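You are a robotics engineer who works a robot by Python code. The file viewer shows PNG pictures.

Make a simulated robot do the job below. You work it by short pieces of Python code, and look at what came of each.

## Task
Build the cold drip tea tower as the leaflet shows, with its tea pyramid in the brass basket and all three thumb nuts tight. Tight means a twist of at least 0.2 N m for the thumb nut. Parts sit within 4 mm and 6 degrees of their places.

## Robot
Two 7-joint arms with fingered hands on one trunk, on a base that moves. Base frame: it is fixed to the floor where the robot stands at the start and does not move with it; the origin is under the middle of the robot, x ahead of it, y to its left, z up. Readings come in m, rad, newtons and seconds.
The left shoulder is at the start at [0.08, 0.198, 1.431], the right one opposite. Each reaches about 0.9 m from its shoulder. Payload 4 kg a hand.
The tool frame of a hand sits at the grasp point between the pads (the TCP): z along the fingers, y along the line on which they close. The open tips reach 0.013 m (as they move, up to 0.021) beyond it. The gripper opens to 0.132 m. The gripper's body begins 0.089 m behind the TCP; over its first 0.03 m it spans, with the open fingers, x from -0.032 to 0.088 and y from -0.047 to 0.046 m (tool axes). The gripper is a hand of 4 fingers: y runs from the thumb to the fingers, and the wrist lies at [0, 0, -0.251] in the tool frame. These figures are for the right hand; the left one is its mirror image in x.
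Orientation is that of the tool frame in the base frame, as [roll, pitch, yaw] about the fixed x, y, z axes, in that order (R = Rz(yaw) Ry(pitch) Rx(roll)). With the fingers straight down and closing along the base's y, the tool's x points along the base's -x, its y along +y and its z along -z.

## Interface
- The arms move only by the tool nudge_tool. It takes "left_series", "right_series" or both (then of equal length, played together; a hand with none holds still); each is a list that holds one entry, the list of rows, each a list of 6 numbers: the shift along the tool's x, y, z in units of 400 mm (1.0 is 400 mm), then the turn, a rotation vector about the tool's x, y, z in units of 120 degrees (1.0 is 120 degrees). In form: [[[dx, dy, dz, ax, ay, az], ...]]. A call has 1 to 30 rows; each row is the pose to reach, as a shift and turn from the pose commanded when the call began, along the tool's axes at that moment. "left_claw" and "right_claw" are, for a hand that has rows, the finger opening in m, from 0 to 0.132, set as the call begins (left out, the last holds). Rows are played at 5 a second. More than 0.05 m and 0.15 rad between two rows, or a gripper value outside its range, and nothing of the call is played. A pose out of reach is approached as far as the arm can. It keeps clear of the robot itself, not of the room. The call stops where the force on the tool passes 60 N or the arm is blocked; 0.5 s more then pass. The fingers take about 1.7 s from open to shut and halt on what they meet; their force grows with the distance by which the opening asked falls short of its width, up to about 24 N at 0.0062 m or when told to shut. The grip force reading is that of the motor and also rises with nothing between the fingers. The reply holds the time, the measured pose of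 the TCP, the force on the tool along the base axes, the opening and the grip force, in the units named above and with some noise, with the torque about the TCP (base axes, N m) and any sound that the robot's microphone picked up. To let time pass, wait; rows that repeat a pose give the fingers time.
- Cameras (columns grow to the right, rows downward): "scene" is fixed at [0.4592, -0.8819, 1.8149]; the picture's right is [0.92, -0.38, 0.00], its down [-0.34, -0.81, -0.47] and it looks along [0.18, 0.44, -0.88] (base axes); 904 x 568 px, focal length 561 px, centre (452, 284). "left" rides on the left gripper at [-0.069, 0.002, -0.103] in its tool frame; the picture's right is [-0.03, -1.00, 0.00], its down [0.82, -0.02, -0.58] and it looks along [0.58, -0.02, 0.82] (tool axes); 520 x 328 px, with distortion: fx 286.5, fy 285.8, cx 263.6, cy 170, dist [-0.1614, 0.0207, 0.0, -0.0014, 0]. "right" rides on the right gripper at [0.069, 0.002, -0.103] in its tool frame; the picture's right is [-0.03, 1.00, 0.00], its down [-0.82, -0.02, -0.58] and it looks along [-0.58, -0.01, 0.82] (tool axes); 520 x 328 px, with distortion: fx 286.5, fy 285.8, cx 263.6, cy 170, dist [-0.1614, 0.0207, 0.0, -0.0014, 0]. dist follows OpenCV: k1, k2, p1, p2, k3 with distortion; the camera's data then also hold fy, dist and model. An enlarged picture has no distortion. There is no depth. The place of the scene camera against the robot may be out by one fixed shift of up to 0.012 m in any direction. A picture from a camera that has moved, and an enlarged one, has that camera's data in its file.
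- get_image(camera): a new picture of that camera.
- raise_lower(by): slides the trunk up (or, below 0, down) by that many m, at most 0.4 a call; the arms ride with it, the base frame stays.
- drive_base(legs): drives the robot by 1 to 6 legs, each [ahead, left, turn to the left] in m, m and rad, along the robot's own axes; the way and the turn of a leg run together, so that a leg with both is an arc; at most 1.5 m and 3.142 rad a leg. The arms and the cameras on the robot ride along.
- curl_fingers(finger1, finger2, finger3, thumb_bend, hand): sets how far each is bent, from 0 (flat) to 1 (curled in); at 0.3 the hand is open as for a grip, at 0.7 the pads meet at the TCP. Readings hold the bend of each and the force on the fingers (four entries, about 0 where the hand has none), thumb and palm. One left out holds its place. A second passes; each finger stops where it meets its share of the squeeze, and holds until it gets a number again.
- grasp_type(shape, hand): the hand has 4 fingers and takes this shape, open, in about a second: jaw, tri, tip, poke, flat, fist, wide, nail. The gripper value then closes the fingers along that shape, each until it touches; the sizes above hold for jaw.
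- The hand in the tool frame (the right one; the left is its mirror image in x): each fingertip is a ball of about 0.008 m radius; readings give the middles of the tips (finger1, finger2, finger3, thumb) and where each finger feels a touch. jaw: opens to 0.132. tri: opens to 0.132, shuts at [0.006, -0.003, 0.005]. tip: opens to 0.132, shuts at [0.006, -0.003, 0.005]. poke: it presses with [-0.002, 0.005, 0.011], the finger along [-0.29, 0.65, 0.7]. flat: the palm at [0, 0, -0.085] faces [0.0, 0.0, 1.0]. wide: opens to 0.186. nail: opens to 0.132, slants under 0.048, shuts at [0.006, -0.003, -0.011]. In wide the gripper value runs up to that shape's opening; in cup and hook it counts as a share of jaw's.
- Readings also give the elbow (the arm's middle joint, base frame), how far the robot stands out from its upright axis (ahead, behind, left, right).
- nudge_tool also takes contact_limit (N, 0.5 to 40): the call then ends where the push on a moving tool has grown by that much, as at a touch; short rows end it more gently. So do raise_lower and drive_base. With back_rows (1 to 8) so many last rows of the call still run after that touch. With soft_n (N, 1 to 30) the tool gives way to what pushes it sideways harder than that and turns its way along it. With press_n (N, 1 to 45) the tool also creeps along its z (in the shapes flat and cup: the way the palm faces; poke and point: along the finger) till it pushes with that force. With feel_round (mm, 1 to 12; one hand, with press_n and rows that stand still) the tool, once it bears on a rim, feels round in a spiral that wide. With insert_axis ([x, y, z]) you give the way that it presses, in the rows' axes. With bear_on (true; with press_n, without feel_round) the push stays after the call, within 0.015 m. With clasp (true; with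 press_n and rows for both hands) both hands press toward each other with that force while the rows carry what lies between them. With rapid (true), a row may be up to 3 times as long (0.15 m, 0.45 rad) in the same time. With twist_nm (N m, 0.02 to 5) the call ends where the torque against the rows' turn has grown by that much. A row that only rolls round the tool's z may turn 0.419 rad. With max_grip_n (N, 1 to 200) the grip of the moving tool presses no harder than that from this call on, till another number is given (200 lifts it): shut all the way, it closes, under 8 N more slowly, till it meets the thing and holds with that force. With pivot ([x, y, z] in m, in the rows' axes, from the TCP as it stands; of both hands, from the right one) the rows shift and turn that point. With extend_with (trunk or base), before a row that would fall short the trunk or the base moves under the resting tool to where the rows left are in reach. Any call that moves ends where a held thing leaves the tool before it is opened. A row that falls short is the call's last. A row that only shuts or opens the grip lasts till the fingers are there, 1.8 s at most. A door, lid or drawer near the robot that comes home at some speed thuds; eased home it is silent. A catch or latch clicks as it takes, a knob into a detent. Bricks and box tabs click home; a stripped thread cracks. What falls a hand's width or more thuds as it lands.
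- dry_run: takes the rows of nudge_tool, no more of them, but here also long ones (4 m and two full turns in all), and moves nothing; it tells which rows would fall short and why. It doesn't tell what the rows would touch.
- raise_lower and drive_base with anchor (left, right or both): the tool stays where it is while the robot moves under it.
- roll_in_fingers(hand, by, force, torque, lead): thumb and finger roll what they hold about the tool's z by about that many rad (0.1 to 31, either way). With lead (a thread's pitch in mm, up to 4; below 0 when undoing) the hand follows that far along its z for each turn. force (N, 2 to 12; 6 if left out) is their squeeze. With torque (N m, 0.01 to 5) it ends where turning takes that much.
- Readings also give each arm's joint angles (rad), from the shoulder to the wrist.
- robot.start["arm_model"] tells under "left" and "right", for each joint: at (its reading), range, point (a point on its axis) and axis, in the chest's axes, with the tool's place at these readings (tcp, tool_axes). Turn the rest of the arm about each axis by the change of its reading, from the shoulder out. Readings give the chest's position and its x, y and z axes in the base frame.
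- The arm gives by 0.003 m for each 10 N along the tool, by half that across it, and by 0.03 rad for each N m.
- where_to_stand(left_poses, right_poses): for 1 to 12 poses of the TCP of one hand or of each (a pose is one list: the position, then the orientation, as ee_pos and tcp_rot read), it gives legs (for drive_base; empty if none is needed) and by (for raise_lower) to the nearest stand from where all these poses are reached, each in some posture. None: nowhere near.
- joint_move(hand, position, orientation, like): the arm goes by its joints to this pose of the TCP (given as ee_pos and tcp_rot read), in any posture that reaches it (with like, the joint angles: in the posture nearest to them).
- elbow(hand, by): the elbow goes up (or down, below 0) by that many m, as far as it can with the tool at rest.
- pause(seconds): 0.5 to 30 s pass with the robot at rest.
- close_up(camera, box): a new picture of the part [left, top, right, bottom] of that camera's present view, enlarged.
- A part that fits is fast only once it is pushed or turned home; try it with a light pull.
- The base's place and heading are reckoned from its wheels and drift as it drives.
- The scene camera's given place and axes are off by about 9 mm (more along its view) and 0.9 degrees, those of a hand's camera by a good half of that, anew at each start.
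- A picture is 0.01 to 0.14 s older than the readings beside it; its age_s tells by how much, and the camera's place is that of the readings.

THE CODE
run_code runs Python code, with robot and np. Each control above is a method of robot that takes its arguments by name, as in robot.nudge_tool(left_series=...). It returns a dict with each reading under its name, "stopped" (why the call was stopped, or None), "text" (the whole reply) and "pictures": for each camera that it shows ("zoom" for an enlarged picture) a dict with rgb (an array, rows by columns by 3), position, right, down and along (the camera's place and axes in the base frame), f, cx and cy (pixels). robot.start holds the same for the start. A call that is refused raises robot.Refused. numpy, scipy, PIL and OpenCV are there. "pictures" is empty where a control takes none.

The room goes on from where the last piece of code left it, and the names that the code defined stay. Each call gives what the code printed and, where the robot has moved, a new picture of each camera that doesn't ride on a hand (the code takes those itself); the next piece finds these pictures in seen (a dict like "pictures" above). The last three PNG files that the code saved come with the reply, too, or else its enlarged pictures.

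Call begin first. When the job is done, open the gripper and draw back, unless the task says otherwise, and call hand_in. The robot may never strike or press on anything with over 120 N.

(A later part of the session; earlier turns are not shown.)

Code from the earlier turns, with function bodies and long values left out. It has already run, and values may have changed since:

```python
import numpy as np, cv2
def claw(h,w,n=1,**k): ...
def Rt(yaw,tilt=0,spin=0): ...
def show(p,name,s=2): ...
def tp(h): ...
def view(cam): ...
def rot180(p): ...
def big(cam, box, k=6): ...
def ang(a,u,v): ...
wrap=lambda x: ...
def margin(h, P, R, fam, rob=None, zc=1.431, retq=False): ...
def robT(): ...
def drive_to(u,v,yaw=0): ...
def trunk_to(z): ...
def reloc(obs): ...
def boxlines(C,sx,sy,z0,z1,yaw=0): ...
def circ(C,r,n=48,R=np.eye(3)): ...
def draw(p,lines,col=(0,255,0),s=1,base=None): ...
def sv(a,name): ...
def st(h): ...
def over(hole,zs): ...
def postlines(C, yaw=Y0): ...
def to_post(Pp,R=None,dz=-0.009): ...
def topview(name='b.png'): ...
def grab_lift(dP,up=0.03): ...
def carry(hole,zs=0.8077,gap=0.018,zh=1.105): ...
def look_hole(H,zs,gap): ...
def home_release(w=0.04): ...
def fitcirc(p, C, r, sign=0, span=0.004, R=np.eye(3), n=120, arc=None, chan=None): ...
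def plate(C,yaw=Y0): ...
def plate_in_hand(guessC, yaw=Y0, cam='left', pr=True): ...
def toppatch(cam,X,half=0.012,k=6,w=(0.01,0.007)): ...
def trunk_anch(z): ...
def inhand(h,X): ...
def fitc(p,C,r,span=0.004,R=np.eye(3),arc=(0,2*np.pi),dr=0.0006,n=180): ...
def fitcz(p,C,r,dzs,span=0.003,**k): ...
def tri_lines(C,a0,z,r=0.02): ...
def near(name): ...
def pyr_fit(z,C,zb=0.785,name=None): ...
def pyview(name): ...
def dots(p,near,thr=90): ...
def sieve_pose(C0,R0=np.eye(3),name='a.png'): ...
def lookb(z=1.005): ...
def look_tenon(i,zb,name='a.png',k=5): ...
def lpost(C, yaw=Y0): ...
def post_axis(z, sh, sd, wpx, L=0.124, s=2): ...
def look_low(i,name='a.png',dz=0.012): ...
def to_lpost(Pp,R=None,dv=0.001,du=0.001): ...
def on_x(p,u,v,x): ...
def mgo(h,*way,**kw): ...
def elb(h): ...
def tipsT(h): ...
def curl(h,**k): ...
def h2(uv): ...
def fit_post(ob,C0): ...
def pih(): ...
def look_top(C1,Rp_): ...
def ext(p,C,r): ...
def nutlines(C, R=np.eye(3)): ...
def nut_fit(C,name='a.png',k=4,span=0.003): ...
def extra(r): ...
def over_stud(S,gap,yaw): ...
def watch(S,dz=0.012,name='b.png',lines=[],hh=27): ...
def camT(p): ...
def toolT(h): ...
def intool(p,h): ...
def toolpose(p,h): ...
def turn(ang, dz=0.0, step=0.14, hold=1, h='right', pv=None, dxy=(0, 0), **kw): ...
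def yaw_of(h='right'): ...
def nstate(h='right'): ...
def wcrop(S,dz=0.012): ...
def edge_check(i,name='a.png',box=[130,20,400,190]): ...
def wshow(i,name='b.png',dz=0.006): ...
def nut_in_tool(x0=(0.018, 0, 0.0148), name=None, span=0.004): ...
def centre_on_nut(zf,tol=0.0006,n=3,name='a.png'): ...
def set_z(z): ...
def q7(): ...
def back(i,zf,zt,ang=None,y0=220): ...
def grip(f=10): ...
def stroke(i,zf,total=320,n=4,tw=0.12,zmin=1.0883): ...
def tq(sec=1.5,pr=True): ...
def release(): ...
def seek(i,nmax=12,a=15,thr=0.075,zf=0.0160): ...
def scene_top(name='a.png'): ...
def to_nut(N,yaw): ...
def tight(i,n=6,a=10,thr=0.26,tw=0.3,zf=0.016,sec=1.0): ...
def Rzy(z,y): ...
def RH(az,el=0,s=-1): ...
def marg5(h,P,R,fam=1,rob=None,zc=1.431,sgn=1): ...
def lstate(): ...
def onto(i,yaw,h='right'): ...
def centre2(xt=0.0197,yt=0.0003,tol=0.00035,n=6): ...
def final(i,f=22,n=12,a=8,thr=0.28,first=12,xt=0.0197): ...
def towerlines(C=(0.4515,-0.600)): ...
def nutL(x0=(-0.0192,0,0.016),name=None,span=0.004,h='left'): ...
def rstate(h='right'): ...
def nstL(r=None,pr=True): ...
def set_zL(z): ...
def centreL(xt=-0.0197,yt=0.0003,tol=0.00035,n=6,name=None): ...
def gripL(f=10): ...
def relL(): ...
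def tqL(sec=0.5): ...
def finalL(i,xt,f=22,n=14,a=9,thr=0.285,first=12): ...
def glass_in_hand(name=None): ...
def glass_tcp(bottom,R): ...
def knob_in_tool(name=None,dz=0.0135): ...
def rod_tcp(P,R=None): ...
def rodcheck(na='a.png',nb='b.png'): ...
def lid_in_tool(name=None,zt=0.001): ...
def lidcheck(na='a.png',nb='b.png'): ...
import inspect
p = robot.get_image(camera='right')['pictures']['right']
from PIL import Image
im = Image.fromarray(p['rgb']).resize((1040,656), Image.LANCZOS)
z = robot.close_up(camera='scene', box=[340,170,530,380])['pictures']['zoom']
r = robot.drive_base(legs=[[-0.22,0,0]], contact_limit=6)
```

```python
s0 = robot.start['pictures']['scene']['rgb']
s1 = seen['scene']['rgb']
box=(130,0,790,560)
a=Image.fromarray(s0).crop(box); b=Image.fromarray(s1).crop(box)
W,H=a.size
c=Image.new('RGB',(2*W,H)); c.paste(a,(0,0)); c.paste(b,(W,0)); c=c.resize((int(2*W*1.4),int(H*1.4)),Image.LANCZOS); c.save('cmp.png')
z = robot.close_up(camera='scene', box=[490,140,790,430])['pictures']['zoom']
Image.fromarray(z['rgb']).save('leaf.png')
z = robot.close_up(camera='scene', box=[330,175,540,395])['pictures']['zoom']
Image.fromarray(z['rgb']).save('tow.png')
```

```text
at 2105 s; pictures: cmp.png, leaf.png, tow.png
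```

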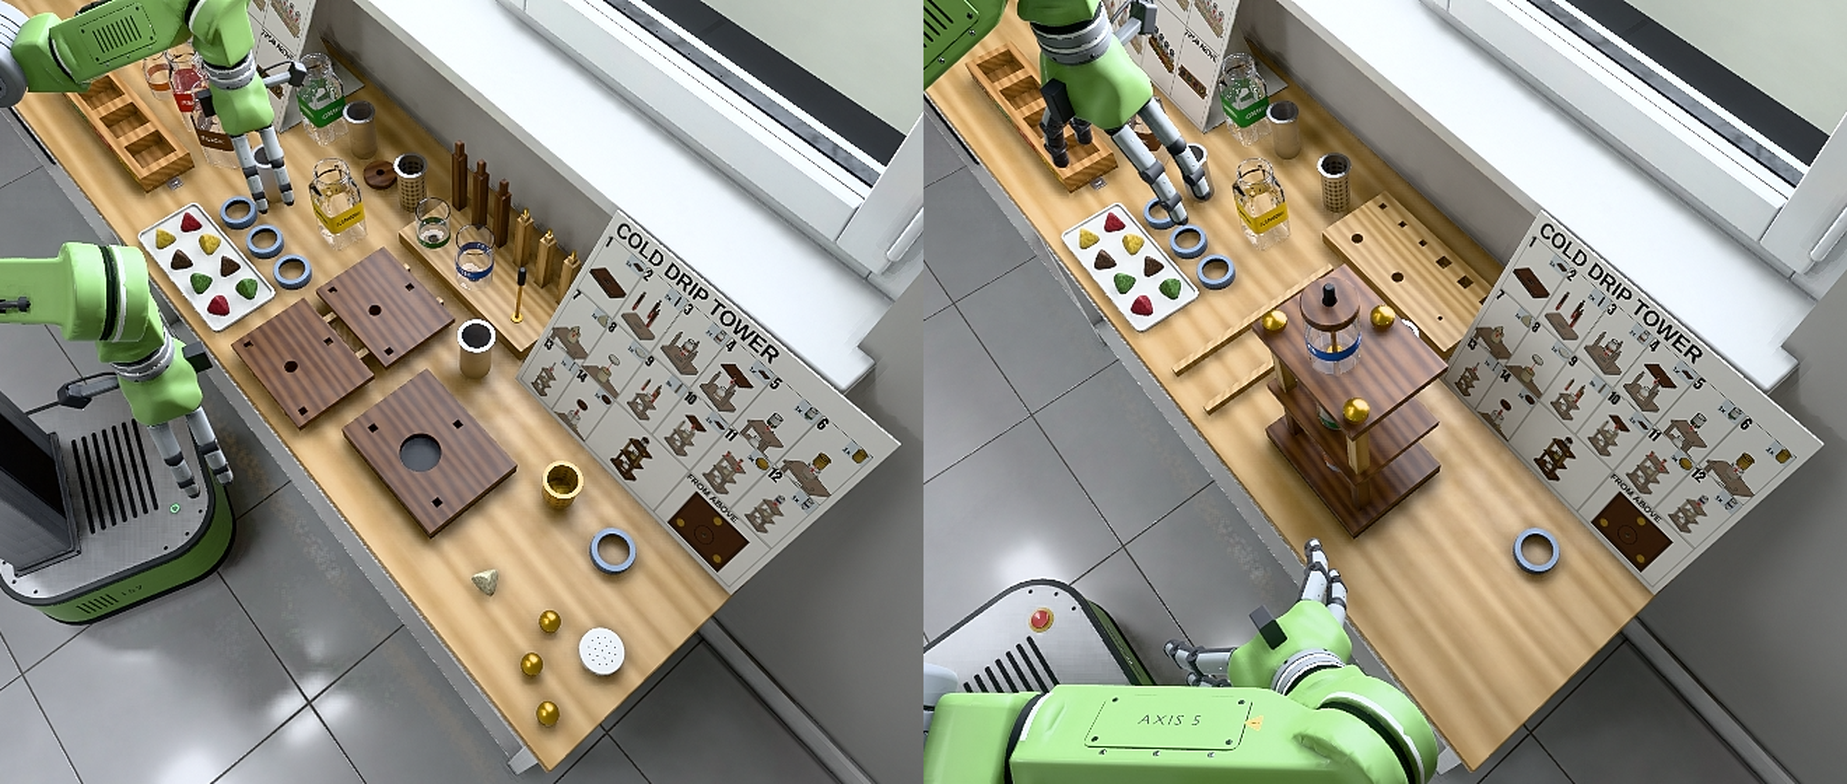

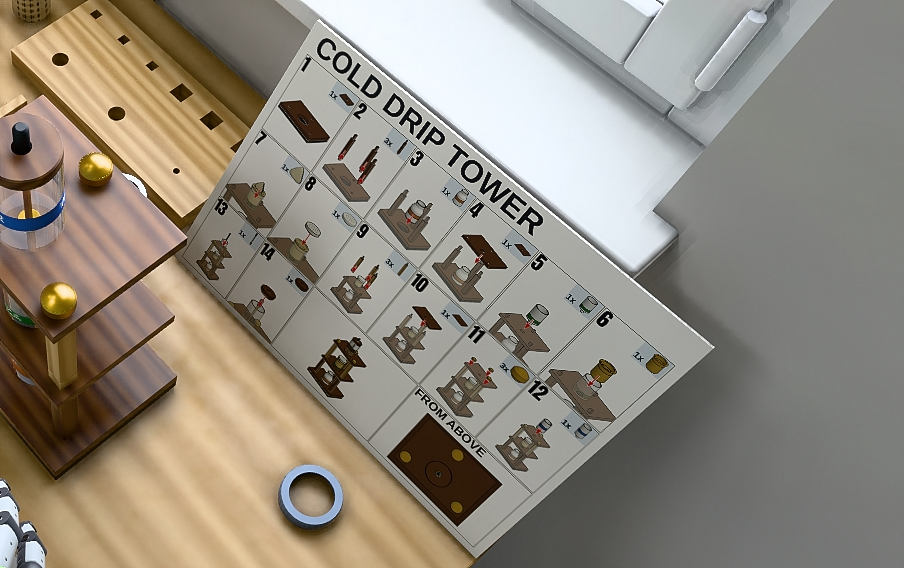

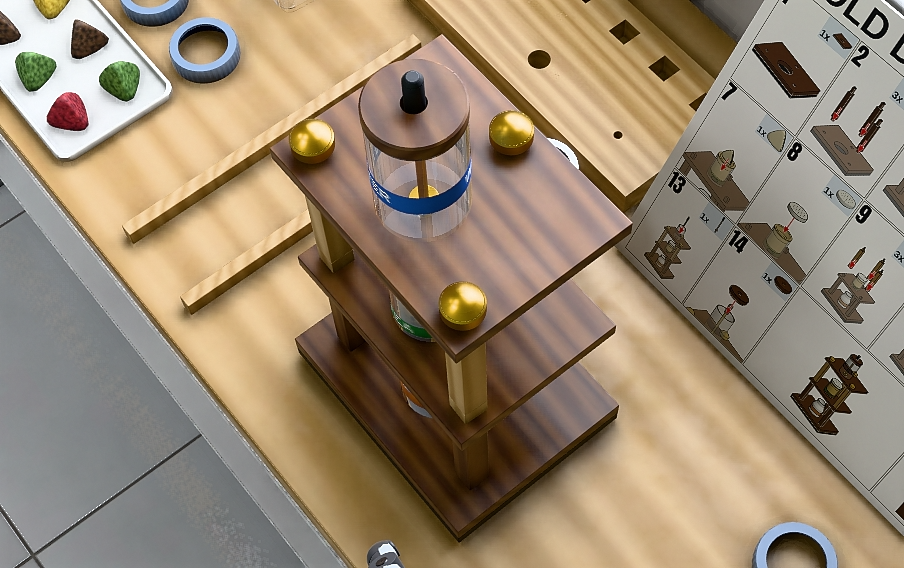

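Request:
hand_in()

```text
Handed in.
```

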